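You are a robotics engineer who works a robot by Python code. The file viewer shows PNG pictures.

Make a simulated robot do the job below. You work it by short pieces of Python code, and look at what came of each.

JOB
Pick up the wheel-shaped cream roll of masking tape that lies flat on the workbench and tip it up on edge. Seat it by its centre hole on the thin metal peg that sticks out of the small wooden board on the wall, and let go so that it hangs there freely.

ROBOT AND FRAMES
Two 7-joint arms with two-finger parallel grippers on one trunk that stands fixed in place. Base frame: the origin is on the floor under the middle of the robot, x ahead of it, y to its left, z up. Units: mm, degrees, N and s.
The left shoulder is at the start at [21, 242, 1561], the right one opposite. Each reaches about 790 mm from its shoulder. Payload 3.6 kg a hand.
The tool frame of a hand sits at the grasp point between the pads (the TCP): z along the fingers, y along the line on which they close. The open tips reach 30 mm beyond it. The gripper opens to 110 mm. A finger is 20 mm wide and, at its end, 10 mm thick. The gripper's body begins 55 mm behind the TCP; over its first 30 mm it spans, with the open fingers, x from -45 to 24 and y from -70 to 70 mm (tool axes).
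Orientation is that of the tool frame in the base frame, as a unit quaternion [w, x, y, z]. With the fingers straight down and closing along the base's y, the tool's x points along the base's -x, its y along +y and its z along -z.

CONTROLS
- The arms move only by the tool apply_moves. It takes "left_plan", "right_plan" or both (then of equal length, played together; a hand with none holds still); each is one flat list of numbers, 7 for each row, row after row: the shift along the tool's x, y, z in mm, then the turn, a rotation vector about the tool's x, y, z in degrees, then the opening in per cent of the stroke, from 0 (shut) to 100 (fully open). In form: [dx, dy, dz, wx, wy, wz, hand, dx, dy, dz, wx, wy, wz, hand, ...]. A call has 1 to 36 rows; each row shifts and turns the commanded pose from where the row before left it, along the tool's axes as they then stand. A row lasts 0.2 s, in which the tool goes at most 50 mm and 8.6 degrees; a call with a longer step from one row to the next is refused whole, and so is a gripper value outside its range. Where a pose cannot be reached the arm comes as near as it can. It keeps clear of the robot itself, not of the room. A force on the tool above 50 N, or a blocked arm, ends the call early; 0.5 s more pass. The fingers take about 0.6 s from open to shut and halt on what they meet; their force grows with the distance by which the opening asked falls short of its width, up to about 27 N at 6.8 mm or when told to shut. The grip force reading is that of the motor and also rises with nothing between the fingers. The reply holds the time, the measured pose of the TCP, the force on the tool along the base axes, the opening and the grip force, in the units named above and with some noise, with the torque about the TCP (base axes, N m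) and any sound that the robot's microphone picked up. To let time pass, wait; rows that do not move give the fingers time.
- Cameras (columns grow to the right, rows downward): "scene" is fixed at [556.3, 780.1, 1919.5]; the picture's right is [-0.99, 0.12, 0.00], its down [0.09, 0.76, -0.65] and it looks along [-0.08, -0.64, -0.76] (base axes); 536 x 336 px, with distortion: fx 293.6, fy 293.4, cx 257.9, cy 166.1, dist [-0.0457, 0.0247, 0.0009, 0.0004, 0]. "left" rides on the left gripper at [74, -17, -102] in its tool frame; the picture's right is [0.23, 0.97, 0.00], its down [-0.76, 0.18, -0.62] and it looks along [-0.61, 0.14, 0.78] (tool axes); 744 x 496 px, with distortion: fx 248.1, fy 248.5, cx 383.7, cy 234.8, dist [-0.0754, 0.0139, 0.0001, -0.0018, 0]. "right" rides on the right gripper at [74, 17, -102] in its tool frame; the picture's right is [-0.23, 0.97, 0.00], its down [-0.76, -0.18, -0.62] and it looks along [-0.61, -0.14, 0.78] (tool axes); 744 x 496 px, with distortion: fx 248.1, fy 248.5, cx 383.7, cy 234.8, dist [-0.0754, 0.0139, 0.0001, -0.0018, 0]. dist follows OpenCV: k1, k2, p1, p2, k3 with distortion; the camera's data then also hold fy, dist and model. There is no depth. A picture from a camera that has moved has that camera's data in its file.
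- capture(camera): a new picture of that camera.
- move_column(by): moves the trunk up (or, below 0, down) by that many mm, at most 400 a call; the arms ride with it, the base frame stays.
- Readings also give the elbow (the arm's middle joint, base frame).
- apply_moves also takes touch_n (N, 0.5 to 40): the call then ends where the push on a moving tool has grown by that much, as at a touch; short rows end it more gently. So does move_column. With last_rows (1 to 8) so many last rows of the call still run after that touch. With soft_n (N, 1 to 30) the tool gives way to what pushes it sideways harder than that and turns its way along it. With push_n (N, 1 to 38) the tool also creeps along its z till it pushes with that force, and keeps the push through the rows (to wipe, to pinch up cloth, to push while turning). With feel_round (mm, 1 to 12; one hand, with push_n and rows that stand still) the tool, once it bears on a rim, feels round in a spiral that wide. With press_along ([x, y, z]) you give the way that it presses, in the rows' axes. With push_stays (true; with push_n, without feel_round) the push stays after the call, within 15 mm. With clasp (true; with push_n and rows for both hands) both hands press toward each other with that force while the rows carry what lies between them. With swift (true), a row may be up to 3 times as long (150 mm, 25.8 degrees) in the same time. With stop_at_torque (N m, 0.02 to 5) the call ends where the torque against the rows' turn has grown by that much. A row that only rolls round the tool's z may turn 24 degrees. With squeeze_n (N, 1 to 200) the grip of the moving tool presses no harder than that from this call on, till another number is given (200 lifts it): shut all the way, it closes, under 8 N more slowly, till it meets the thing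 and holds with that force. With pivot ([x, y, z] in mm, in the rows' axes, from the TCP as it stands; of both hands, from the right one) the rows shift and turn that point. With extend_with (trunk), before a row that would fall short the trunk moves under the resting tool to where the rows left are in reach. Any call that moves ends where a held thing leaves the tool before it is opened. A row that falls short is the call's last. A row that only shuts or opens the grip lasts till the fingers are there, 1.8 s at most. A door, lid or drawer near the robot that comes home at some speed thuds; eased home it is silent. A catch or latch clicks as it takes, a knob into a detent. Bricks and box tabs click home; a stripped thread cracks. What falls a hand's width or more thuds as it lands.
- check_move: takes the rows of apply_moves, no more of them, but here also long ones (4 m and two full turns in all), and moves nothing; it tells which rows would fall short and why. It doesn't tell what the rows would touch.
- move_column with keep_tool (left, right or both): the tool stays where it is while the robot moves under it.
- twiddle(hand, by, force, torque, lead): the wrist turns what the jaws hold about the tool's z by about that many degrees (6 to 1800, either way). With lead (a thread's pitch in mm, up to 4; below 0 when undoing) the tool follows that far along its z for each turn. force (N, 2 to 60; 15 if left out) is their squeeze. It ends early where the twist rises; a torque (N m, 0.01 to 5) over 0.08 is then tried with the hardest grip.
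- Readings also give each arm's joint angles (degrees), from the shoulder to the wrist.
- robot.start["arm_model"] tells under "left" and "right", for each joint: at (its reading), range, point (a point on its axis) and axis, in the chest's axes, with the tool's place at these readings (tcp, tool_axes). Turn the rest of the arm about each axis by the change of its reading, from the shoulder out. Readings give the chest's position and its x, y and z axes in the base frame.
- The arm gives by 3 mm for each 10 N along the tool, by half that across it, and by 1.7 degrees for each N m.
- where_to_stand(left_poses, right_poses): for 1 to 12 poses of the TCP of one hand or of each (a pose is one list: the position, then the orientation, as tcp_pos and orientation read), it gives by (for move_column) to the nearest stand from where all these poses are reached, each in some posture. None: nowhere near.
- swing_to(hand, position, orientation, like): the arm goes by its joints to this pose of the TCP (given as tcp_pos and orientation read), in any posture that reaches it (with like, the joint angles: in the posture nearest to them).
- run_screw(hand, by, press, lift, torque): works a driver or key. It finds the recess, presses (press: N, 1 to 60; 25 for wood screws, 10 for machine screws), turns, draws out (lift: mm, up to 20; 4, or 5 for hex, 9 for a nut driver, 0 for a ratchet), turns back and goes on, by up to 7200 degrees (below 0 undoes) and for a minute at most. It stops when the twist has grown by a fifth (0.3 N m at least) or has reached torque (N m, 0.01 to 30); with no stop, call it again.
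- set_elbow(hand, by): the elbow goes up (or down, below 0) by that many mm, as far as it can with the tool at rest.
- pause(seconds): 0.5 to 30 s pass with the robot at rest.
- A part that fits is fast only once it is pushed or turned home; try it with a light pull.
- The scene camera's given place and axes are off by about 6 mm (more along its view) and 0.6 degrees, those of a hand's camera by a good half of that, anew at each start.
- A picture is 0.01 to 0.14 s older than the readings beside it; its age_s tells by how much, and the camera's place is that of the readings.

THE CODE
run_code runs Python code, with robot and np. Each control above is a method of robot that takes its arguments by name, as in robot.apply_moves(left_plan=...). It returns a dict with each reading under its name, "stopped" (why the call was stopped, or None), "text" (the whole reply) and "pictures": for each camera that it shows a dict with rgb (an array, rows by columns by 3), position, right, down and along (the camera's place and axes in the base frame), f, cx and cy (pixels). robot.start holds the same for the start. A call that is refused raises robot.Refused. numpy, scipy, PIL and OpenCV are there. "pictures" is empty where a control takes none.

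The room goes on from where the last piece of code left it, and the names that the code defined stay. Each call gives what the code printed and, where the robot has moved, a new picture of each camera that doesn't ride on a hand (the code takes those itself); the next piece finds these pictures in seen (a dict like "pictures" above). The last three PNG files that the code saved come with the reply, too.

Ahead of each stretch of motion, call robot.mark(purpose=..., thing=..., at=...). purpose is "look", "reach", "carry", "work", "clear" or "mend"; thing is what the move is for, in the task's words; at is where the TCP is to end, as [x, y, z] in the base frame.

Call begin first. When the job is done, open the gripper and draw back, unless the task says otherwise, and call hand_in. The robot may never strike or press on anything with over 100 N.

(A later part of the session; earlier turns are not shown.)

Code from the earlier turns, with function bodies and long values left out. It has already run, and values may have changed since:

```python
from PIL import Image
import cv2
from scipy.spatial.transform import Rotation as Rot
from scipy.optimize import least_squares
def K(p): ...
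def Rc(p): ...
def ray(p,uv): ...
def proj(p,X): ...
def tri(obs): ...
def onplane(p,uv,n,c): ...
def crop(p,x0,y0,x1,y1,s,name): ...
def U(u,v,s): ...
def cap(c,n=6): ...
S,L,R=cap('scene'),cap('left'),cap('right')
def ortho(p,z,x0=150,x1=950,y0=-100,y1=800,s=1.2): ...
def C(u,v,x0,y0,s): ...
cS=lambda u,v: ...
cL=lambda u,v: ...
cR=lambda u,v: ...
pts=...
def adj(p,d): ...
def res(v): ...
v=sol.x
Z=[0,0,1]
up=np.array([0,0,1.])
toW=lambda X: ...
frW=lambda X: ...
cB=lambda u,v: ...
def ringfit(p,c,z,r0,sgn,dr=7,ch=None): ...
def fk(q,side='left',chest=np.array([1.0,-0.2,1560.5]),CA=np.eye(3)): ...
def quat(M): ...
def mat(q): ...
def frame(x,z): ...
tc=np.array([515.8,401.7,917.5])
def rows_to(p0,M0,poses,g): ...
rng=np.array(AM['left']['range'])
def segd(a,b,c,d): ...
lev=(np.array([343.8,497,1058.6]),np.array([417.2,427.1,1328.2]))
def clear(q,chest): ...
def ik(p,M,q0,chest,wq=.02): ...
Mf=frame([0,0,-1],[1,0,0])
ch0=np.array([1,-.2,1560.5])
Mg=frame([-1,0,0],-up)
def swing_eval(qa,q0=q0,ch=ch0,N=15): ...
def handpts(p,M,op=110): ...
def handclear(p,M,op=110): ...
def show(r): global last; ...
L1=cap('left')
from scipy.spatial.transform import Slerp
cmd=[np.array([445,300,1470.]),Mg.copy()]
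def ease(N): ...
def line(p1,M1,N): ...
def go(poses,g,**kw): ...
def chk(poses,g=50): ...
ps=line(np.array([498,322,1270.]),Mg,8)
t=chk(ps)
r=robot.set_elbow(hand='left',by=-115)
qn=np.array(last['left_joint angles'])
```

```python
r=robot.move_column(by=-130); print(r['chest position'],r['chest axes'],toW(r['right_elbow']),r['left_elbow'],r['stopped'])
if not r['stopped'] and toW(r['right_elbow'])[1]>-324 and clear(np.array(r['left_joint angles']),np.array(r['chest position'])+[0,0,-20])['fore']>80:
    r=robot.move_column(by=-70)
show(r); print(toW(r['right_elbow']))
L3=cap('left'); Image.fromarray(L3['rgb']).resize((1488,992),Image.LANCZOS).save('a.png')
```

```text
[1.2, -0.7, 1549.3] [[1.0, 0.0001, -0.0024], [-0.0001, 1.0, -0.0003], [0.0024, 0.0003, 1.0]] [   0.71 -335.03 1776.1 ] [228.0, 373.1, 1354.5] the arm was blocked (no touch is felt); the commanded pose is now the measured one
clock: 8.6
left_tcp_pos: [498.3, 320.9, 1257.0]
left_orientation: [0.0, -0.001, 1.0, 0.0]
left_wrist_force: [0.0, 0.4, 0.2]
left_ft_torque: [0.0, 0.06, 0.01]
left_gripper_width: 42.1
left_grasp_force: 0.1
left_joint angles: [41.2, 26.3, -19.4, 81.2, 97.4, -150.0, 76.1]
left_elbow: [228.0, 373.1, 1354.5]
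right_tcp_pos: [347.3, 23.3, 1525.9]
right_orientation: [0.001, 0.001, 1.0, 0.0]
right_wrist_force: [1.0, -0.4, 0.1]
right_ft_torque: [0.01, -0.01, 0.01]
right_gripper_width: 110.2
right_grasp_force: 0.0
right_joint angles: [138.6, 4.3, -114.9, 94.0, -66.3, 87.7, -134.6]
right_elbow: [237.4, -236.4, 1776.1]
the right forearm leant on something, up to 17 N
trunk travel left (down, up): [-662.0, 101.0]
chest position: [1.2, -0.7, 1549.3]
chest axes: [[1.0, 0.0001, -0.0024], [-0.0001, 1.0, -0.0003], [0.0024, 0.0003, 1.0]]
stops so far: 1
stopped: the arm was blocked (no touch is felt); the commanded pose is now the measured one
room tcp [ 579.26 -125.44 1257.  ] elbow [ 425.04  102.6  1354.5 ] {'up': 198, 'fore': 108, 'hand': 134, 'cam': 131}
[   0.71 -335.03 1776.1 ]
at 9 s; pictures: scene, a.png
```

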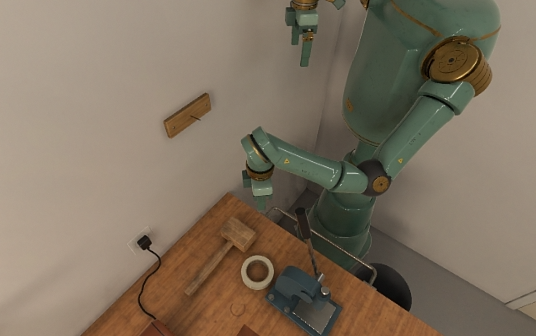

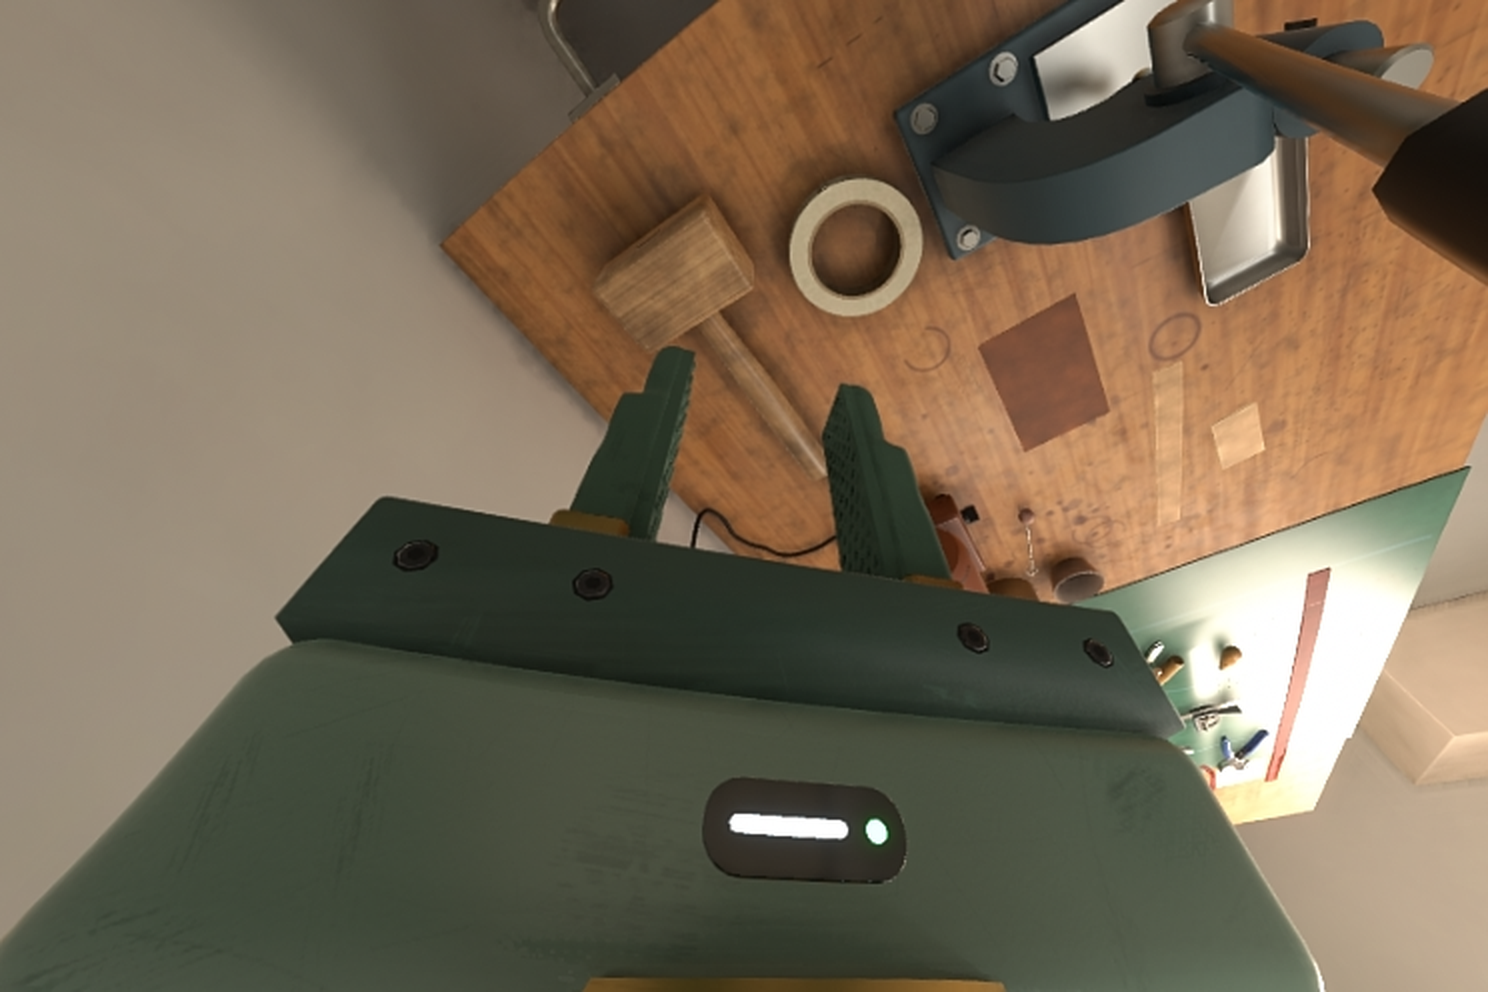

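```python
def ikS(p,M,q0,chest,side,wq=.02):
    def f(q):
        pp,MM,_,_=fk(q,side,chest=chest)
        return np.r_[pp-p,5*np.degrees(Rot.from_matrix(M.T@MM).as_rotvec()),wq*(q-q0)]
    s=least_squares(f,np.clip(q0,rng[:,0]+.01,rng[:,1]-.01),bounds=(rng[:,0],rng[:,1]),max_nfev=60)
    return s.x,np.linalg.norm(s.fun[:6])
def jac(q,side,ch):
    p,M,J,A=fk(q,side,chest=ch); return np.r_[np.cross(A,p-J).T/1000,A.T],p,M
def settle(q,p,M,side,ch):
    for i in range(4):
        Jm,pp,MM=jac(q,side,ch); e=np.r_[(p-pp)/1000,Rot.from_matrix(M@MM.T).as_rotvec()]
        q=q+np.degrees(np.linalg.pinv(Jm)@e)
    return q
def manifold(q,side,ch,step=6,N=45):
    p,M=fk(q,side,chest=ch)[:2]; out=[q]
    for sg in (1,-1):
        qq=q.copy(); prev=sg*np.linalg.svd(jac(q,side,ch)[0])[2][-1]
        for i in range(N):
            nv=np.linalg.svd(jac(qq,side,ch)[0])[2][-1]; nv*=np.sign(nv@prev); prev=nv
            qq=settle(qq+step*nv,p,M,side,ch)
            if (qq<rng[:,0]).any() or (qq>rng[:,1]).any(): break
            out.append(qq) if sg>0 else out.insert(0,qq)
    return np.array(out)
mid=rng.mean(1);half=(rng[:,1]-rng[:,0])/2
costs=lambda q:[round(float((np.abs((q-mid)/half)**k).sum()),2) for k in(2,4,8)]+[int(((q-mid)**2).sum()/100)]
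chn=np.array(last['chest position']); qr=np.array(last['right_joint angles'])
print('now',toW(fk(qr,'right',chn)[2]))
for pos in ([270,150,1610],[290,140,1620],[300,150,1600]):
    q,e=ikS(np.array(pos,float),Mg,qr,chn,'right'); print(pos,q.round(0),e)
    print('  path b',[int(toW(fk(qr+(q-qr)*t,'right',chn)[2][3])[1]) for t in np.linspace(0,1,6)])
    for qq in manifold(q,'right',chn)[::5]: print('    ',qq.round(0),toW(fk(qq,'right',chn)[2][3]).round(0),costs(qq))
print('left')
for qq in manifold(np.array([57.1,43.4,-55.2,81.1,105.3,-118.4,69.0]),'left',ch0)[::3]: print('    ',qq.round(0),costs(qq))
qq=np.array([86.4,51.9,-66.4,97.5,147.3,-143.6,102.0])
for s in np.linspace(0,1,20): qq=settle(qq,np.array([445,300,1470])*(1-s)+s*np.array([498,322,1270]),Mg,'left',ch0)
print('min norm would be',qq)
```

```text
now [[-108.82 -138.1  1549.5 ]
 [-156.98 -186.25 1549.5 ]
 [-118.29 -234.85 1619.58]
 [  -1.99 -337.06 1776.29]
 [  91.4  -312.67 1771.9 ]
 [ 260.63 -230.53 1717.26]
 [ 260.8  -230.59 1662.26]]
[270, 150, 1610] [ 147.  -17. -105.   69.  -61.  105. -138.] 0.009233462317534148
  path b [-337, -314, -292, -268, -244, -220]
     [ 160.  -22. -122.   69.  -36.   99. -149.] [  19. -164. 1808.] [3.68, 2.84, 1.97, 670]
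     [ 149.  -17. -107.   69.  -57.  104. -139.] [  37. -212. 1794.] [3.26, 2.1, 1.07, 606]
     [ 138.  -15.  -93.   69.  -78.  113. -133.] [  61. -249. 1766.] [3.06, 1.76, 0.75, 587]
     [ 127.  -16.  -80.   69. -100.  125. -133.] [  85. -269. 1731.] [3.1, 1.79, 0.79, 615]
     [ 119.  -18.  -70.   69. -121.  140. -138.] [ 105. -275. 1697.] [3.35, 2.18, 1.17, 690]
     [ 112.  -21.  -62.   69. -142.  155. -148.] [ 119. -273. 1670.] [3.78, 2.91, 2.07, 805]
[290, 140, 1620] [ 146.  -16. -107.   66.  -62.  108. -142.] 0.011407371540067825
  path b [-337, -316, -294, -271, -249, -226]
     [ 161.  -23. -128.   66.  -34.  102. -156.] [  20. -161. 1807.] [3.87, 3.12, 2.33, 713]
     [ 151.  -17. -113.   66.  -54.  106. -145.] [  34. -210. 1797.] [3.4, 2.29, 1.22, 639]
     [ 140.  -14.  -98.   66.  -75.  114. -139.] [  54. -248. 1772.] [3.16, 1.86, 0.8, 611]
     [ 130.  -14.  -84.   66.  -97.  125. -138.] [  77. -271. 1740.] [3.15, 1.82, 0.77, 631]
     [ 121.  -16.  -72.   66. -118.  139. -143.] [  97. -280. 1707.] [3.36, 2.15, 1.09, 698]
     [ 115.  -19.  -63.   66. -140.  154. -152.] [ 112. -280. 1681.] [3.76, 2.84, 1.91, 808]
[300, 150, 1600] [ 144.  -18. -108.   65.  -63.  106. -141.] 0.01157537215127722
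  path b [-337, -315, -293, -271, -248, -225]
     [ 154.  -22. -122.   65.  -42.  101. -150.] [  39. -181. 1794.] [3.64, 2.74, 1.85, 669]
     [ 144.  -18. -108.   65.  -63.  106. -141.] [  55. -225. 1777.] [3.28, 2.09, 1.06, 616]
     [ 133.  -16.  -93.   65.  -84.  116. -138.] [  75. -257. 1748.] [3.13, 1.82, 0.81, 608]
     [ 124.  -16.  -80.   65. -106.  128. -139.] [  95. -274. 1714.] [3.21, 1.92, 0.9, 647]
     [ 116.  -19.  -70.   65. -128.  142. -145.] [ 112. -278. 1683.] [3.5, 2.38, 1.37, 730]
     [ 110.  -21.  -62.   65. -149.  157. -156.] [ 123. -275. 1659.] [3.95, 3.2, 2.47, 854]
left
     [ 109.   36. -144.   81.  134.  -62.   45.] [2.18, 1.46, 1.05, 485]
     [ 104.   41. -133.   81.  127.  -70.   50.] [1.95, 1.1, 0.57, 442]
     [  97.   45. -120.   81.  122.  -78.   55.] [1.75, 0.84, 0.3, 406]
     [  89.   47. -108.   81.  117.  -85.   59.] [1.58, 0.65, 0.16, 377]
     [ 81.  48. -94.  81. 114. -93.  62.] [1.45, 0.53, 0.09, 354]
     [  73.   48.  -81.   81.  111. -101.   64.] [1.35, 0.47, 0.07, 339]
     [  65.   46.  -68.   81.  108. -109.   67.] [1.3, 0.46, 0.08, 331]
     [  57.   43.  -55.   81.  105. -118.   69.] [1.3, 0.49, 0.1, 333]
     [  51.   39.  -43.   81.  103. -128.   71.] [1.35, 0.57, 0.16, 344]
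     [  45.   33.  -31.   81.  100. -139.   74.] [1.45, 0.7, 0.28, 366]
     [  42.   27.  -20.   81.   98. -150.   76.] [1.61, 0.9, 0.51, 398]
     [  40.   20.  -10.   81.   97. -162.   79.] [1.82, 1.19, 0.94, 441]
min norm would be [  53.47   41.4   -48.89   80.92  103.76 -123.02   70.03]
at 9 s; pictures: none, as the robot has not moved
```

```python
pos=[270.,150.,1610.]
q,e=ikS(np.array(pos),Mg,np.array([144,-16,-101,69,-66,107,-136.]),chn,'right')
robot.mark(purpose='mend',thing='idle right arm, away from the wall',at=pos)
r=robot.swing_to(hand='right',position=pos,orientation=quat(Mg),like=[float(x) for x in q]); show(r); print(toW(r['right_elbow']))
chn=np.array(r['chest position']); qn=np.array(r['left_joint angles'])
Sn=adj(cap('scene'),v[:6]); im=cv2.resize(Sn['rgb'],None,fx=3,fy=3,interpolation=cv2.INTER_CUBIC)
for u in proj(Sn,np.r_[fk(qn,chest=chn)[2],[r['left_tcp_pos']],lev]): cv2.circle(im,tuple(int(x) for x in (u+.5)*3),4,(255,0,0),-1)
Image.fromarray(im).save('a.png')
for phi in (225,245):
  u=frW([np.cos(np.radians(phi)),np.sin(np.radians(phi)),0]); M=frame(np.cross(-u,-up),-up); p=tc+46.7*u+[0,0,9]
  for cz,dp in [(1375,[0,0,0]),(1375,[0,0,40]),(1375,[-5,-20,70]),(1460,[-5,-20,155]),(1549,[-5,-20,244]),(1340,[0,0,0])]:
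    ch=np.array([1,0,cz]); q,e=ik(p+dp,M,np.array([45,20,-10,60,60,-110,50.]),ch)
    if e>1: print(phi,cz,dp,'no'); continue
    ms=manifold(q,'left',ch); cl=[clear(x,ch)['fore'] for x in ms]; io=np.argmin([costs(x)[1] for x in ms])
    print(phi,cz,dp,q.round(0),int(clear(q,ch)['fore']),'worst',int(min(cl)),'opt',ms[io].round(0),int(cl[io]))
```

```text
clock: 10.5
left_tcp_pos: [498.6, 321.8, 1256.7]
left_orientation: [0.0, -0.001, 1.0, 0.001]
left_wrist_force: [0.4, -0.4, -0.5]
left_ft_torque: [-0.03, 0.0, 0.02]
left_gripper_width: 42.1
left_grasp_force: 0.1
left_joint angles: [41.2, 26.3, -19.4, 81.2, 97.4, -150.1, 76.2]
left_elbow: [228.2, 371.9, 1353.4]
right_tcp_pos: [269.2, 150.3, 1610.5]
right_orientation: [0.0, 0.001, 1.0, 0.001]
right_wrist_force: [0.1, -0.8, -0.7]
right_ft_torque: [-0.01, -0.03, -0.01]
right_gripper_width: 110.2
right_grasp_force: 0.0
right_joint angles: [143.4, -15.4, -99.6, 69.5, -68.2, 107.8, -134.8]
right_elbow: [200.2, -131.3, 1780.4]
trunk travel left (down, up): [-662.0, 101.0]
chest position: [1.4, -0.1, 1549.7]
chest axes: [[1.0, 0.0, -0.0028], [0.0, 1.0, 0.0], [0.0028, 0.0, 1.0]]
stops so far: 1
room tcp [ 580.11 -125.02 1256.7 ] elbow [ 424.33  101.61 1353.4 ] {'up': 198, 'fore': 108, 'hand': 134, 'cam': 130}
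[  48.72 -234.41 1780.4 ]
225 1375 [0, 0, 0] [  39.   19.  -16.   49.   58. -104.   31.] 122 worst 61 opt [ 45.  29. -43.  49.  77. -95.  37.] 94
225 1375 [0, 0, 40] [  39.   20.  -14.   58.   63. -115.   39.] 114 worst 46 opt [ 52.  36. -58.  58.  90. -95.  44.] 66
225 1375 [-5, -20, 70] [  37.   19.  -12.   67.   68. -126.   48.] 124 worst 47 opt [  49.   37.  -51.   67.   90. -106.   53.] 74
225 1460 [-5, -20, 155] [  37.   19.  -12.   67.   68. -126.   48.] 102 worst 40 opt [  49.   37.  -51.   67.   90. -106.   53.] 62
225 1549 [-5, -20, 244] [  37.   19.  -12.   67.   68. -126.   48.] 87 worst 67 opt [  49.   37.  -51.   67.   90. -106.   53.] 67
225 1340 [0, 0, 0] [  39.   20.  -14.   57.   62. -114.   38.] 124 worst 51 opt [ 50.  35. -54.  57.  87. -97.  44.] 77
245 1375 [0, 0, 0] [ 45.  17. -15.  39.  53. -99.  46.] 125 worst 71 opt [ 48.  24. -37.  39.  71. -93.  51.] 104
245 1375 [0, 0, 40] [  43.   18.  -12.   50.   58. -112.   54.] 118 worst 50 opt [  49.   29.  -43.   50.   80. -101.   59.] 83
245 1375 [-5, -20, 70] [  41.   17.  -10.   60.   62. -123.   63.] 128 worst 48 opt [  52.   34.  -53.   60.   90. -104.   69.] 74
245 1460 [-5, -20, 155] [  41.   17.  -10.   60.   62. -123.   63.] 106 worst 39 opt [  52.   34.  -53.   60.   90. -104.   69.] 60
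245 1549 [-5, -20, 244] [  41.   17.  -10.   60.   62. -123.   63.] 90 worst 67 opt [  52.   34.  -53.   60.   90. -104.   69.] 68
245 1340 [0, 0, 0] [  43.   18.  -12.   49.   57. -110.   53.] 128 worst 57 opt [  48.   28.  -39.   49.   77. -102.   58.] 97
at 11 s; pictures: scene, a.png
```

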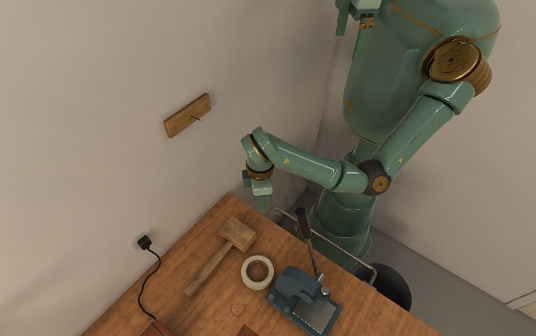

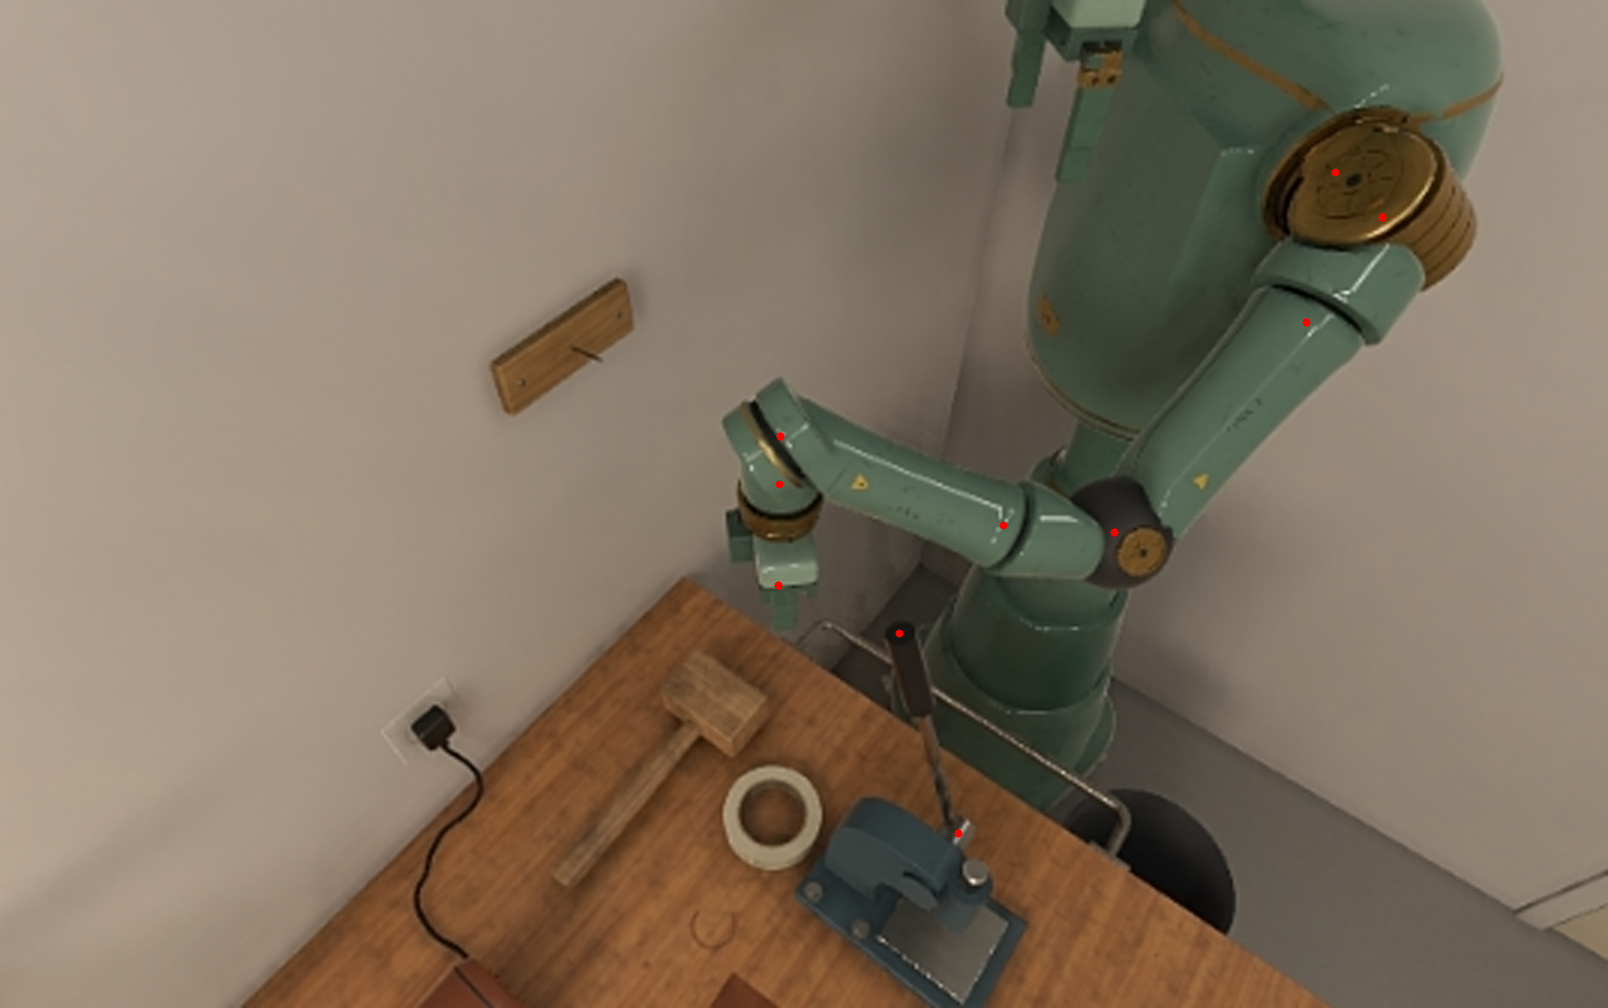

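```python
# hand-camera correction, expressed in the camera's own axes
dLp=Rc(L).T@v[6:9]; dLr=Rc(L).T@v[9:12]
def capL(n=6):
    p=cap('left',n); return adj(p,np.r_[Rc(p)@dLp,Rc(p)@dLr]),p
L3a,L3=capL()
for z in (912,917,922): print(z,ringfit(L3a,(515,402),z,57,-1),ringfit(L3a,(515,402),z,38,1),'raw',ringfit(L3,(515,402),z,57,-1)[0])
Rn=cap('right'); Image.fromarray(Rn['rgb']).save('a.png')
phi=240;u=frW([np.cos(np.radians(phi)),np.sin(np.radians(phi)),0]); Mg2=frame(np.cross(-u,-up),-up); pg=tc+46.7*u+[0,0,9]; print(pg)
for pos in ([515,325,1215],[505,320,1235]):
    q,e=ik(np.array(pos,float),Mg2,np.array([46,-11,36,75,20,-135,35.]),chn); print(pos,q,e,swing_eval(q,qn,chn),min(handclear(*fk(qn+(q-qn)*t,chest=chn)[:2],42) for t in np.linspace(0,1,20)))
    for qq in manifold(q,'left',chn)[::3]: print('    ',qq.round(0),fk(qq,'left',chn)[2][3].round(0),costs(qq),int(min(clear(qq,chn+[0,0,d])['fore'] for d in np.linspace(0,-190,12))))
```

```text
912 (array([517.5 , 405.11,  57.44]), np.float64(0.14133785960772727)) (array([517.56, 405.14,  38.66]), np.float64(0.12315200553725703)) raw [517.95 402.83  57.31]
917 (array([516.48, 403.98,  56.82]), np.float64(0.14153089712258904)) (array([516.5 , 404.07,  38.21]), np.float64(0.1613649044220189)) raw [516.92 401.66  56.69]
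922 (array([515.45, 402.84,  56.22]), np.float64(0.12047703987364144)) (array([515.42, 402.97,  37.81]), np.float64(0.16000680970677905)) raw [515.85 400.54  56.05]
[527.89 356.59 926.5 ]
[515, 325, 1215] [  45.57  -10.4    34.16   71.34   18.16 -134.23   35.91] 0.0008327990549754034 (np.float64(55.854436188744295), np.float64(0.0), np.float64(108.2548152150368), np.float64(135.7728721381677)) 69.53483896662712
     [  62.  -23.   69.   71.  -27. -110.    7.] [ 289.  145. 1418.] [1.7, 1.24, 1.03, 248] 141
     [  57.  -21.   59.   71.  -16. -116.   13.] [ 281.  155. 1398.] [1.63, 1.17, 0.86, 243] 141
     [  52.  -18.   51.   71.   -5. -123.   20.] [ 273.  168. 1380.] [1.57, 1.1, 0.7, 244] 140
     [  49.  -14.   42.   71.    6. -129.   28.] [ 266.  183. 1364.] [1.53, 1.04, 0.57, 250] 139
     [  46.  -10.   34.   71.   18. -134.   36.] [ 259.  201. 1350.] [1.51, 0.98, 0.48, 260] 136
     [  43.   -6.   26.   71.   30. -139.   44.] [ 253.  221. 1340.] [1.5, 0.93, 0.43, 275] 133
     [  41.   -1.   18.   71.   42. -142.   53.] [ 247.  245. 1333.] [1.49, 0.89, 0.42, 293] 127
     [  40.    5.   10.   71.   54. -144.   61.] [ 241.  271. 1329.] [1.48, 0.84, 0.4, 310] 119
     [  39.   11.   -0.   71.   66. -143.   68.] [ 236.  302. 1331.] [1.45, 0.76, 0.36, 322] 108
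     [  40.   19.  -11.   71.   76. -139.   73.] [ 233.  335. 1340.] [1.39, 0.66, 0.28, 325] 94
     [  42.   26.  -23.   71.   84. -132.   75.] [ 233.  367. 1356.] [1.31, 0.56, 0.18, 319] 80
     [  46.   32.  -36.   71.   90. -123.   76.] [ 235.  392. 1378.] [1.25, 0.47, 0.11, 312] 67
     [  52.   37.  -49.   71.   95. -115.   75.] [ 239.  411. 1402.] [1.21, 0.41, 0.07, 308] 57
     [  58.   40.  -62.   71.  100. -107.   74.] [ 244.  424. 1428.] [1.22, 0.38, 0.05, 311] 50
     [ 65.  43. -75.  71. 104. -98.  73.] [ 250.  432. 1453.] [1.27, 0.4, 0.05, 320] 45
     [ 73.  43. -89.  71. 108. -91.  71.] [ 257.  434. 1479.] [1.36, 0.45, 0.06, 336] 42
     [  81.   43. -102.   71.  113.  -83.   68.] [ 265.  432. 1503.] [1.49, 0.56, 0.11, 360] 41
     [  88.   41. -115.   71.  119.  -76.   65.] [ 273.  426. 1528.] [1.65, 0.73, 0.22, 390] 42
     [  94.   38. -128.   71.  125.  -68.   61.] [ 282.  415. 1551.] [1.85, 0.98, 0.45, 427] 45
     [  99.   34. -140.   71.  133.  -61.   56.] [ 291.  399. 1572.] [2.08, 1.32, 0.86, 470] 52
[505, 320, 1235] [  46.23  -13.65   36.28   77.01   17.64 -139.8    36.42] 0.0009335086235964005 (np.float64(61.59938836715636), np.float64(0.0), np.float64(108.2548152150368), np.float64(140.67886941979862)) 65.70957914972534
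     [  56.  -23.   57.   77.  -13. -122.   15.] [ 277.  144. 1398.] [1.72, 1.32, 1.06, 258] 138
     [  52.  -20.   49.   77.   -2. -129.   23.] [ 270.  157. 1379.] [1.67, 1.25, 0.87, 262] 138
     [  48.  -16.   41.   77.   10. -136.   31.] [ 263.  173. 1364.] [1.65, 1.19, 0.73, 272] 138
     [  45.  -12.   34.   77.   22. -142.   39.] [ 257.  190. 1350.] [1.64, 1.15, 0.65, 288] 137
     [  43.   -8.   27.   77.   34. -147.   48.] [ 251.  210. 1340.] [1.65, 1.13, 0.64, 309] 134
     [  41.   -4.   20.   77.   46. -152.   58.] [ 246.  231. 1332.] [1.68, 1.11, 0.67, 333] 131
     [  39.    1.   13.   77.   58. -155.   67.] [ 241.  255. 1327.] [1.71, 1.1, 0.72, 359] 125
     [  38.    7.    5.   77.   70. -156.   75.] [ 236.  284. 1326.] [1.71, 1.06, 0.71, 381] 117
     [  38.   15.   -5.   77.   80. -152.   80.] [ 231.  320. 1331.] [1.65, 0.94, 0.57, 385] 104
     [  40.   23.  -17.   77.   87. -144.   83.] [ 229.  356. 1345.] [1.52, 0.78, 0.37, 372] 89
     [  43.   30.  -28.   77.   93. -135.   83.] [ 229.  386. 1366.] [1.41, 0.63, 0.22, 353] 76
     [  48.   36.  -41.   77.   97. -125.   82.] [ 232.  410. 1391.] [1.33, 0.52, 0.13, 339] 64
     [  54.   41.  -54.   77.  100. -116.   80.] [ 236.  427. 1417.] [1.29, 0.46, 0.08, 332] 56
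     [  62.   44.  -67.   77.  104. -107.   78.] [ 241.  438. 1444.] [1.3, 0.43, 0.06, 332] 50
     [ 69.  45. -80.  77. 107. -99.  76.] [ 247.  443. 1471.] [1.35, 0.44, 0.06, 341] 46
     [ 78.  46. -93.  77. 111. -91.  74.] [ 254.  444. 1497.] [1.44, 0.5, 0.08, 357] 44
     [  85.   45. -106.   77.  115.  -83.   71.] [ 261.  441. 1523.] [1.57, 0.62, 0.14, 380] 43
     [  93.   42. -119.   77.  120.  -75.   68.] [ 269.  433. 1548.] [1.74, 0.81, 0.27, 410] 44
at 11 s; pictures: a.png
```

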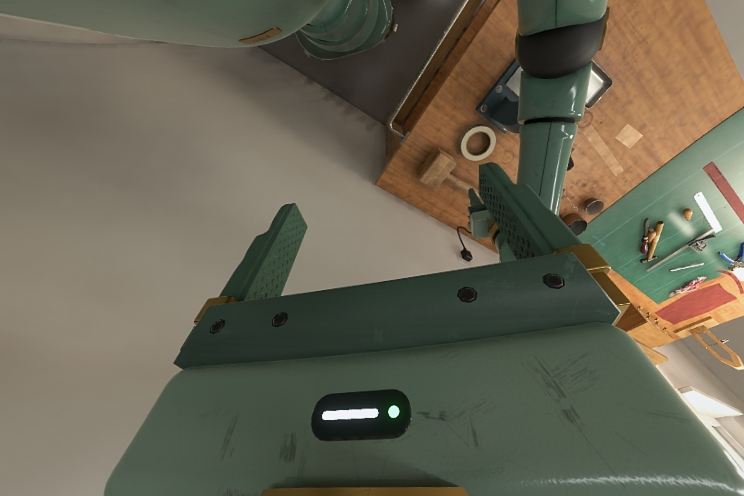

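```python
pos=np.array([522,283,1225.])
q,e=ik(pos,Mg2,np.array([44,-8,25,73,30,-140,45.]),chn)
worst=min(clear(qq,chn+[0,0,d])['fore'] for d in np.linspace(0,-190,12) for qq in manifold(q,'left',chn)[::2])
print(q,e,swing_eval(q,qn,chn),worst)
if worst>70:
    robot.mark(purpose='reach',thing='roll of masking tape',at=[float(x) for x in pg])
    r=robot.swing_to(hand='left',position=list(pos),orientation=quat(Mg2),like=[float(x) for x in q]); print(r['left_joint angles'],r['stopped'])
    if not r['stopped']:
        r=robot.move_column(by=-185)
    show(r); print(toW(r['right_elbow']))
    L4a,L4=capL(); Image.fromarray(L4['rgb']).resize((1488,992),Image.LANCZOS).save('a.png')
```

```text
[  44.    -10.59   24.75   71.74   28.33 -140.14   48.44] 0.0004915493254152438 (np.float64(42.920592606425544), np.float64(0.0), np.float64(108.2548152150368), np.float64(107.10419720826386)) 60.40434412845299
at 11 s; pictures: none, as the robot has not moved
```

```python
for pos in ([522,283,1225],[535,265,1215],[545,280,1195],[550,260,1200],[500,270,1200]):
    pos=np.array(pos,float);q,e=ik(pos,Mg2,np.array([44,-8,25,73,30,-140,45.]),chn)
    ms=manifold(q,'left',chn)[::3]
    print(pos,q.round(0),round(e,2),[(int(qq[2]),int(min(clear(qq,chn+[0,0,d])['fore'] for d in np.linspace(0,-190,12))),costs(qq)[1]) for qq in ms])
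```

```text
[ 522.  283. 1225.] [  44.  -11.   25.   72.   28. -140.   48.] 0.0 [(48, 178, 1.3), (40, 177, 1.21), (32, 175, 1.14), (24, 171, 1.07), (16, 166, 1.02), (8, 158, 0.97), (0, 146, 0.89), (-11, 131, 0.78), (-23, 113, 0.66), (-35, 96, 0.55), (-48, 83, 0.47), (-61, 73, 0.43), (-74, 66, 0.43), (-87, 62, 0.47), (-100, 60, 0.57), (-113, 61, 0.73), (-126, 65, 0.97), (-137, 74, 1.29)]
[ 535.  265. 1215.] [  45.  -10.   22.   66.   27. -135.   49.] 0.0 [(51, 199, 1.28), (41, 197, 1.18), (33, 194, 1.09), (24, 190, 1.01), (15, 183, 0.93), (6, 173, 0.85), (-2, 160, 0.77), (-14, 143, 0.67), (-26, 125, 0.57), (-38, 107, 0.49), (-51, 93, 0.43), (-64, 83, 0.41), (-78, 75, 0.42), (-91, 71, 0.49), (-104, 70, 0.61), (-117, 74, 0.81), (-129, 81, 1.08), (-141, 93, 1.45)]
[ 545.  280. 1195.] [  46.   -6.   20.   59.   27. -127.   46.] 0.01 [(68, 193, 1.19), (58, 191, 1.11), (48, 189, 1.02), (38, 185, 0.94), (29, 180, 0.86), (19, 173, 0.78), (9, 163, 0.7), (0, 151, 0.62), (-12, 136, 0.54), (-24, 120, 0.47), (-37, 104, 0.4), (-50, 91, 0.37), (-63, 81, 0.36), (-77, 74, 0.39), (-90, 70, 0.46), (-104, 69, 0.6), (-117, 72, 0.8), (-129, 79, 1.09), (-140, 90, 1.48)]
[ 550.  260. 1200.] [  47.   -7.   19.   58.   26. -127.   48.] 0.01 [(61, 210, 1.21), (51, 208, 1.12), (41, 205, 1.03), (31, 200, 0.94), (22, 193, 0.85), (12, 184, 0.76), (2, 172, 0.68), (-8, 157, 0.6), (-20, 140, 0.52), (-33, 123, 0.45), (-46, 107, 0.4), (-60, 95, 0.38), (-73, 86, 0.39), (-86, 81, 0.45), (-100, 80, 0.57), (-113, 83, 0.75), (-125, 90, 1.02), (-137, 101, 1.38)]
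[ 500.  270. 1200.] [  38.  -13.   23.   77.   28. -139.   48.] 0.0 [(41, 177, 1.35), (33, 177, 1.24), (25, 176, 1.14), (18, 174, 1.06), (10, 169, 0.99), (1, 160, 0.91), (-7, 148, 0.81), (-19, 131, 0.68), (-31, 114, 0.56), (-43, 100, 0.47), (-56, 89, 0.41), (-69, 80, 0.4), (-82, 74, 0.42), (-95, 70, 0.49), (-108, 68, 0.61), (-121, 69, 0.81), (-133, 75, 1.08), (-144, 85, 1.42)]
at 11 s; pictures: none, as the robot has not moved
```

```python
pos=np.array([540,275,1210.])
q,e=ik(pos,Mg2,np.array([45,-8,21,63,27,-131,47.]),chn)
robot.mark(purpose='reach',thing='roll of masking tape',at=[float(x) for x in pg])
r=robot.swing_to(hand='left',position=list(pos),orientation=quat(Mg2),like=[float(x) for x in q]); print(r['left_joint angles'],r['stopped'])
if not r['stopped']:
    r=robot.move_column(by=-185)
show(r); print(toW(r['right_elbow']))
L4a,L4=capL(); Image.fromarray(L4['rgb']).resize((1488,992),Image.LANCZOS).save('a.png')
```

```text
[46.3, -9.4, 23.3, 64.0, 24.5, -132.1, 46.4] None
clock: 15.4
left_tcp_pos: [539.3, 273.9, 1025.4]
left_orientation: [0.002, -0.129, 0.992, 0.002]
left_wrist_force: [-1.0, 1.0, 0.2]
left_ft_torque: [-0.02, 0.01, 0.03]
left_gripper_width: 42.1
left_grasp_force: 0.1
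left_joint angles: [52.2, -19.8, 42.6, 68.6, -0.6, -123.7, 29.5]
left_elbow: [276.3, 155.4, 1189.0]
right_tcp_pos: [268.1, 150.8, 1427.5]
right_orientation: [0.001, 0.001, 1.0, 0.001]
right_wrist_force: [-0.7, 0.0, 0.2]
right_ft_torque: [0.01, -0.01, 0.01]
right_gripper_width: 110.2
right_grasp_force: 0.0
right_joint angles: [139.0, -14.6, -89.9, 71.1, -80.8, 114.0, -130.4]
right_elbow: [235.3, -135.3, 1577.0]
trunk travel left (down, up): [-477.0, 286.0]
chest position: [13.0, 0.6, 1364.1]
chest axes: [[0.9994, 0.0, -0.0354], [0.0, 1.0, -0.0001], [0.0354, 0.0001, 0.9994]]
stops so far: 1
room tcp [ 575.02 -187.67 1025.4 ] elbow [ 305.26  -85.49 1189.  ] {'up': 317, 'fore': 217, 'hand': 218, 'cam': 245}
[  70.71 -262.05 1577.  ]
at 15 s; pictures: scene, a.png
```

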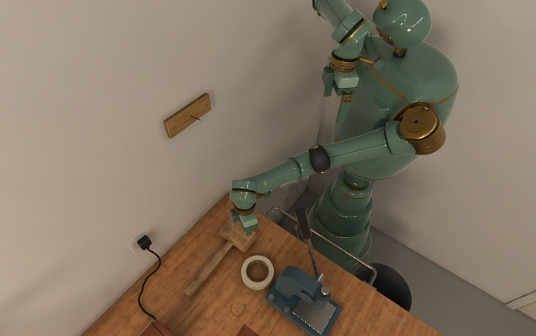

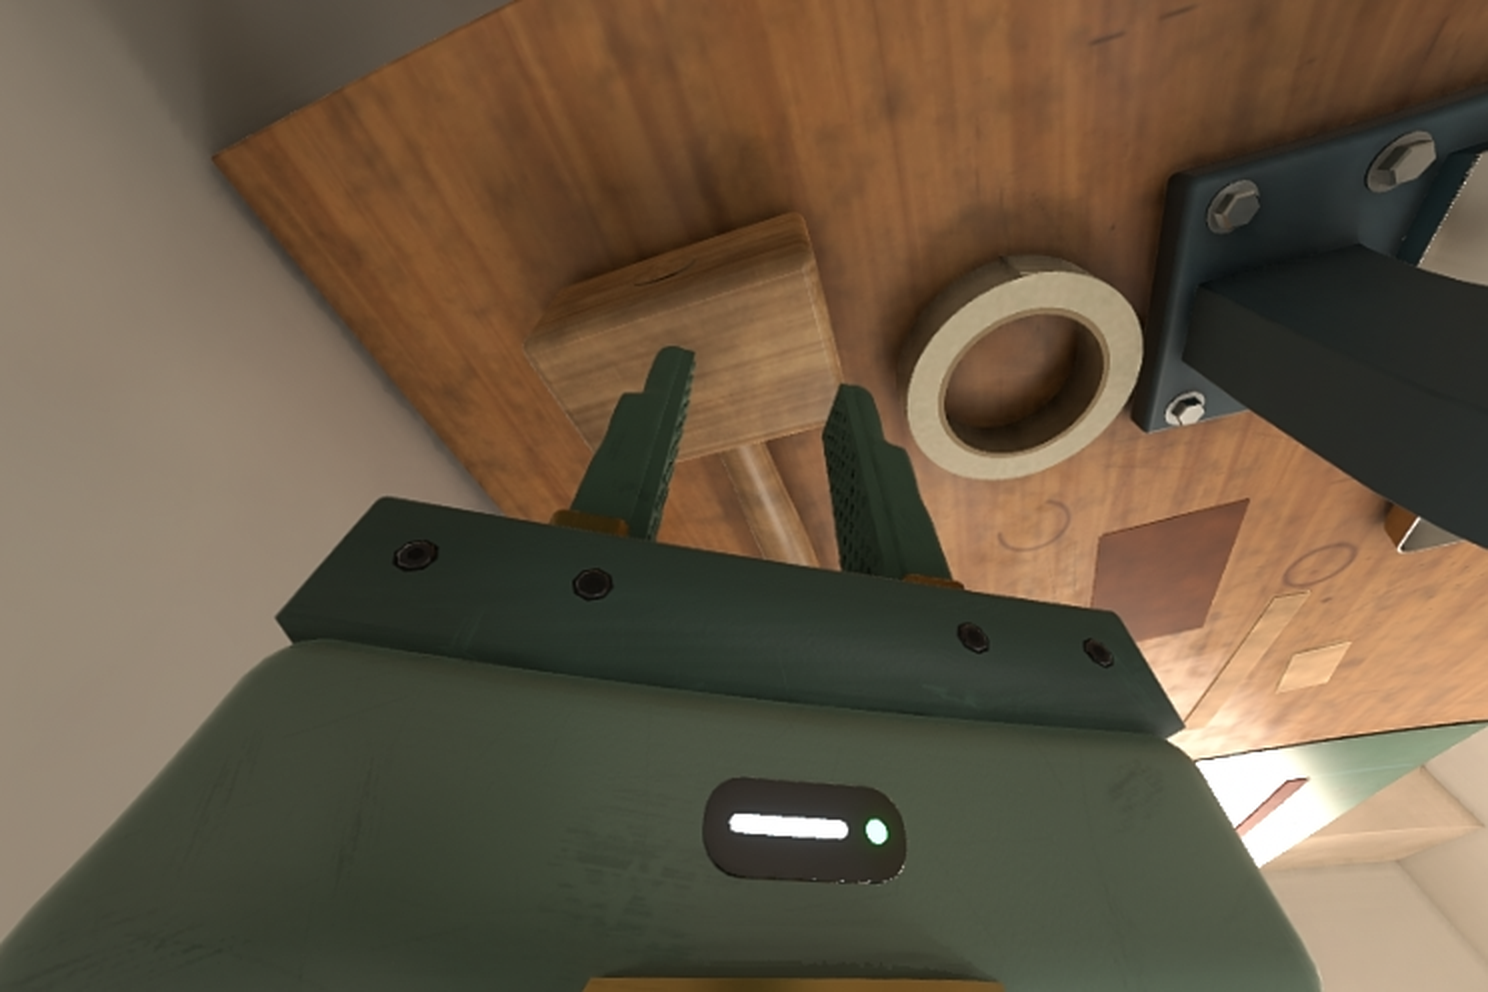

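```python
for z in (912,915,918,921,924): print(z,ringfit(L4a,(516,402),z,57,-1,5),ringfit(L4a,(516,402),z,38,1,5)[0],'raw',ringfit(L4,(516,402),z,57,-1,5)[0],'L3 raw',ringfit(L3,(516,402),z,57,-1,5)[0])
print('corner',tri([(L4,U(212,158,2)),(L3,U(440,244,2)),(L,U(549,268,2))]))
print('le2',tri([(L4,U(1249,498,2)),(L3,U(1075,292,2)),(L,cL(912,652))]))
print('stain',tri([(L4,U(1033,525,2)),(L3,U(927,348,2)),(L,cL(655,756))]))
crop(L4,420,100,600,270,6,'a.png')
# finger tips in the picture against the model
pt=np.array(last['left_tcp_pos']);Mt=mat(last['left_orientation'])
im=cv2.resize(L4['rgb'][150:300,270:490],None,fx=6,fy=6,interpolation=cv2.INTER_CUBIC)
for p_,col in((L4,(255,0,0)),(L4a,(255,255,0))):
  for uv in proj(p_,[pt+Mt@[x,y,30] for x in(-10,10) for y in(-31,-21,21,31)]): cv2.circle(im,tuple(int(x) for x in (uv-[270,150]+.5)*6),3,col,-1)
Image.fromarray(im).save('b.png')
```

```text
912 (array([514.1 , 401.37,  57.83]), np.float64(2.819874754660823)) [516.11 406.37  37.38] raw [516.44 404.78  55.52] L3 raw [517.97 402.8   57.31]
915 (array([514.54, 400.06,  55.82]), np.float64(2.889189049796883)) [516.15 406.45  38.43] raw [517.82 407.44  57.54] L3 raw [517.35 402.12  56.94]
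918 (array([516.79, 407.76,  57.13]), np.float64(0.2884663910058407)) [516.71 407.58  38.77] raw [517.29 405.48  56.9 ] L3 raw [516.72 401.45  56.56]
921 (array([516.29, 406.01,  56.46]), np.float64(0.100658358361148)) [515.63 404.31  39.48] raw [516.68 403.09  56.1 ] L3 raw [516.07 400.8   56.17]
924 (array([515.63, 403.64,  55.63]), np.float64(0.08540718342239728)) [515.46 403.3   37.84] raw [516.02 400.73  55.26] L3 raw [515.4  400.15  55.77]
corner (array([595.05,  41.25, 895.86]), [array([-2.2, -3. ]), array([ 1.1, -0. ]), array([-0.2,  0.7])])
le2 (array([503.41, 619.86, 900.3 ]), [array([0.3, 0.1]), array([-0.5,  0. ]), array([ 0.2, -0. ])])
stain (array([592.53, 506.07, 897.51]), [array([ 0.2, -0.1]), array([-0.2, -0. ]), array([0.1, 0.1])])
at 15 s; pictures: a.png, b.png
```

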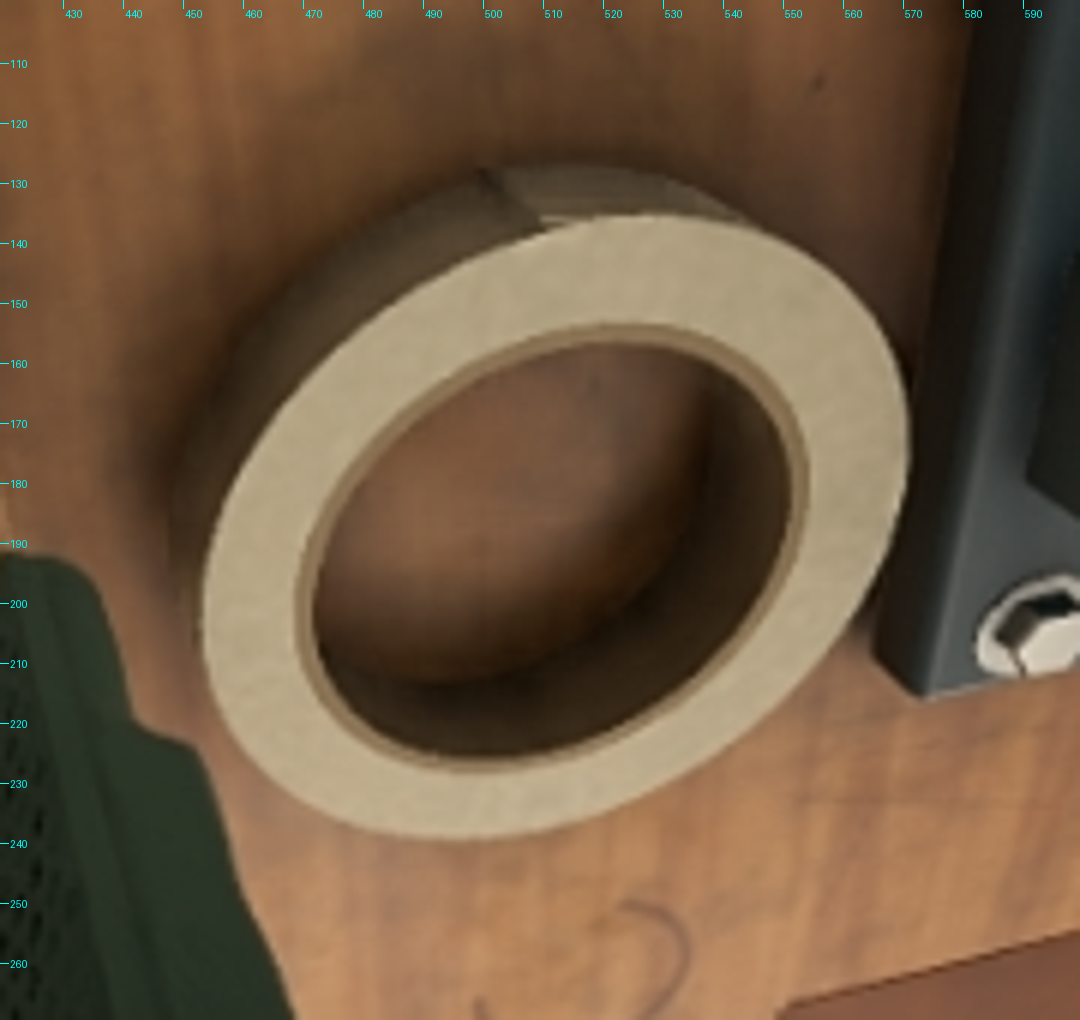

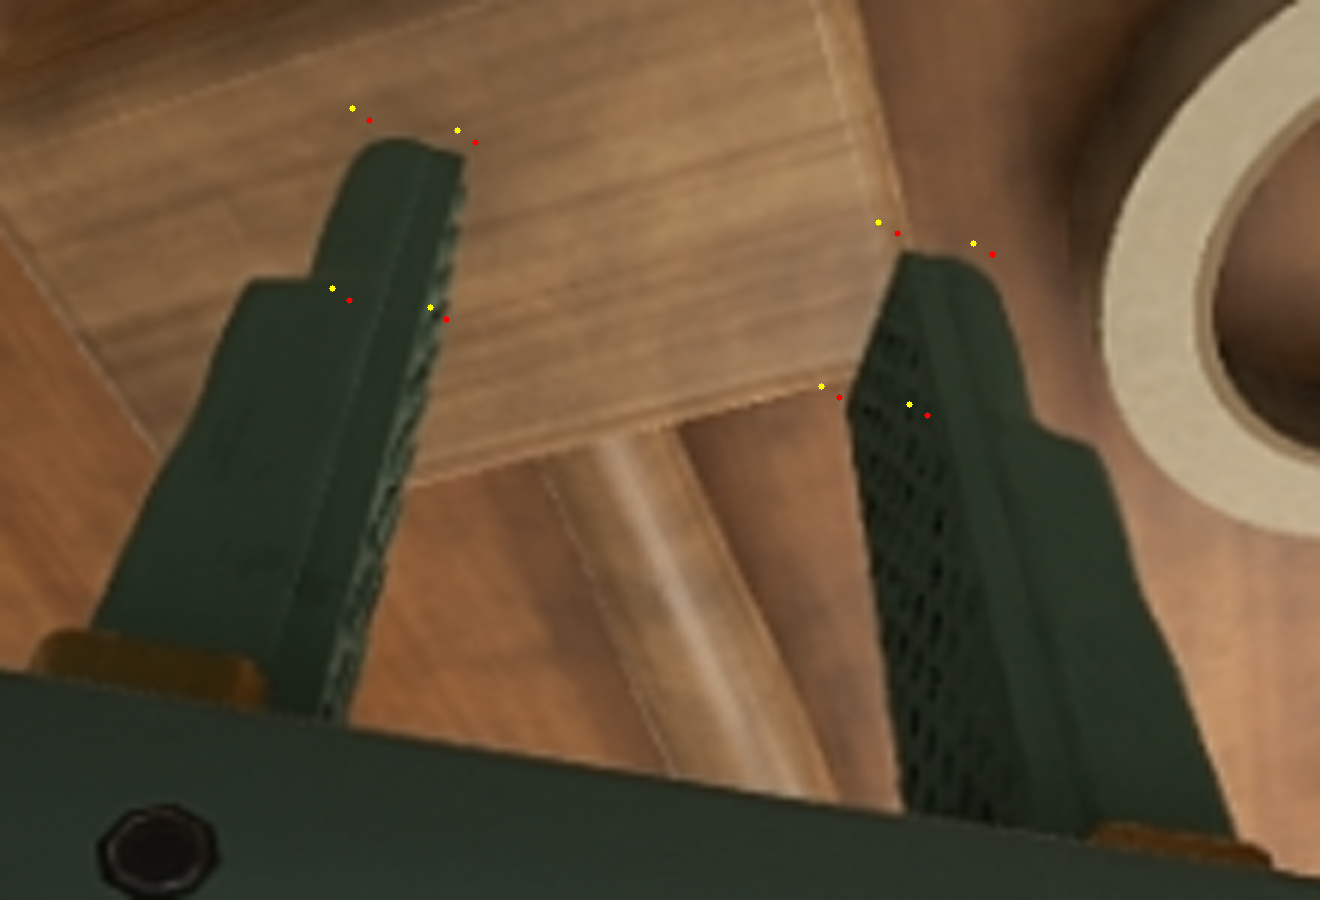

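```python
views={'S':(S,0),'L':(L,1),'L1':(L1,1),'L3':(L3,1),'L4':(L4,1),'R':(R,2)}
def patch(p,c,z,h=40,s=1.):
    g=np.arange(-h,h,s);X,Y=np.meshgrid(c[0]+g,c[1]+g);uv=proj(p,np.stack([X,Y,X*0+z],-1).reshape(-1,3)).reshape(X.shape+(2,)).astype(np.float32)
    if uv.min()<0 or uv[...,0].max()>p['rgb'].shape[1]-1 or uv[...,1].max()>p['rgb'].shape[0]-1: return None
    im=np.log(cv2.remap(p['rgb'][...,:2].astype(np.float32).mean(2),uv[...,0],uv[...,1],cv2.INTER_CUBIC).clip(1))
    return cv2.GaussianBlur(im,(0,0),1.8)-cv2.GaussianBlur(im,(0,0),8)
obs=[]
cands=[(593,507),(503,620),(514,750),(610,738),(683,672),(667,536),(575,555),(450,300),(420,260),(480,200),(530,160),(590,110),(380,330),(330,400),(700,220),(760,300),(640,440),(720,520),(580,850),(280,440),(800,380)]
for c in cands:
    ref=patch(L3,c,899,26)
    if ref is None: continue
    o={'L3':proj(L3,[c[0],c[1],899])[0]}
    for k,(p,_) in views.items():
        if k=='L3': continue
        im=patch(p,c,899,38)
        if im is None: continue
        m=cv2.matchTemplate(im,ref,cv2.TM_CCOEFF_NORMED); j,i=np.unravel_index(m.argmax(),m.shape)
        if m.max()<.65 or min(i,j)==0 or max(i,j)==m.shape[0]-1: continue
        sub=lambda a,b,c:(a-c)/(2*(a-2*b+c))
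        o[k]=proj(p,[c[0]+i-12+sub(*m[j,i-1:i+2]),c[1]+j-12+sub(*m[j-1:j+2,i]),899])[0]
    if len(o)>2: obs.append((c,o))
print([(c,len(o)) for c,o in obs])
def adjc(p,d): return adj(p,np.r_[Rc(p)@d[:3],Rc(p)@d[3:]])
pt0=np.array(robot.start['left_tcp_pos']);Mt0=mat(robot.start['left_orientation'])
fing=[(L4,pt,Mt,[10,-21.05],C(466,157,270,150,6)),(L4,pt,Mt,[10,21.05],C(906,251,270,150,6)),(L4,pt,Mt,[-10,21.05],C(848,405,270,150,6)),
      (L,pt0,Mt0,[10,-55.1],U(574,326,2)),(L,pt0,Mt0,[-10,-55.1],U(576,385,2)),(L,pt0,Mt0,[10,55.1],U(944,405,2)),(L,pt0,Mt0,[-10,55.1],U(920,451,2))]
def res2(x):
    d=x[:18].reshape(3,6); zb=x[18]; pad=x[19]; XY=x[26:].reshape(-1,2)
    cs={k:adjc(p,d[i]) for k,(p,i) in views.items()}
    r=list(d[0]/[4,4,7,.4,.4,.4])+list(d[1]/[2,2,3,.25,.25,.25])+list(d[2]/[2,2,3,.25,.25,.25])+[pad/1]
    for (c,o),xy in zip(obs,XY):
        for k,uv in o.items(): r+=list((proj(cs[k],[xy[0],xy[1],zb])[0]-uv)/(.7 if k=='L4' else .35))
    for nm,X in (('post',x[20:23]),('handle',x[23:26])):
        for k in 'SLR':
            if k in pts[nm]: r+=list((proj(cs[k],X)[0]-pts[nm][k])/.4)
    for p,t,M,xy,uv in fing: r+=list((proj(adjc(p,d[1]),t+M@[xy[0],xy[1]+np.sign(xy[1])*pad,30])[0]-uv)/1.2)
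    return np.array(r)
s2=least_squares(res2,np.r_[np.zeros(18),899,0,353,550,1119,417,427,1328,np.array([c for c,o in obs],float).ravel()],loss='soft_l1')
D=s2.x[:18].reshape(3,6); zb=s2.x[18]; print(D,s2.x[18:26],s2.fun[-14:],np.median(np.abs(s2.fun)))
for z in (920,922,924,926): print(z,[ringfit(adjc(p,D[i]),(516,401),z,55.5,-1,4)[0] for p,i in views.values()])
S2=adjc(S,D[0])
print('floor',[toW(onplane(adjc(p,D[i]),uv,Z,0))[1].round(1) for p,i,uv in [(R,2,U(520,35,2)),(R,2,U(810,224,2)),(S,0,U(920,565,3)),(S,0,U(865,630,3)),(L,1,U(527,0,2)),(L,1,U(615,125,2))]])
print('bench back',toW(onplane(S2,U(685,577,3),Z,zb)),toW(onplane(S2,U(243,1005,3),Z,zb)),toW(onplane(adjc(L4,D[1]),U(212,158,2),Z,zb)),toW(onplane(adjc(L4,D[1]),U(503,515,2),Z,zb)))
```

```text
[((593, 507), 6), ((503, 620), 3), ((514, 750), 4), ((610, 738), 5), ((683, 672), 3), ((667, 536), 5), ((575, 555), 4), ((450, 300), 5), ((480, 200), 5), ((530, 160), 5), ((590, 110), 6), ((580, 850), 4), ((800, 380), 4)]
[[ 1.69 -3.28  6.14  0.01 -0.06 -0.  ]
 [ 1.31  1.47 -3.36  0.08  0.3  -0.22]
 [-1.09 -0.89 -0.2  -0.2   0.27 -0.3 ]] [ 902.07    1.78  350.78  549.54 1124.4   414.78  426.94 1331.94] [-3.41 -3.37 -2.17 -2.61 -2.15 -1.79  1.46  0.66  0.44  1.49  2.26  1.23
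  1.34  2.68] 0.44732388529033607
920 [array([512.82, 400.29,  56.27]), array([514.24, 403.1 ,  56.41]), array([515.01, 404.76,  56.21]), array([514.47, 403.84,  56.63]), array([515.38, 403.84,  54.37]), array([515.15, 405.25,  55.89])]
922 [array([512.76, 400.97,  56.14]), array([513.66, 402.89,  56.27]), array([514.62, 404.57,  56.14]), array([514.05, 403.54,  56.45]), array([514.37, 405.83,  56.52]), array([514.48, 404.6 ,  55.97])]
924 [array([512.82, 401.73,  56.07]), array([513.08, 402.66,  56.11]), array([514.19, 404.33,  56.06]), array([513.58, 403.13,  56.22]), array([513.97, 404.46,  56.08]), array([513.77, 403.82,  55.96])]
926 [array([512.88, 402.43,  55.92]), array([512.56, 402.43,  55.94]), array([513.73, 404.03,  55.94]), array([513.16, 402.7 ,  55.96]), array([513.42, 403.14,  55.7 ]), array([513.08, 402.83,  55.79])]
floor [np.float64(-400.1), np.float64(-391.5), np.float64(-398.6), np.float64(-400.1), np.float64(-399.5), np.float64(-393.7)]
bench back [ 452.43 -387.09  902.07] [1137.01 -386.44  902.07] [ 453.49 -387.15  902.07] [ 665.03 -388.56  902.07]
at 15 s; pictures: none, as the robot has not moved
```

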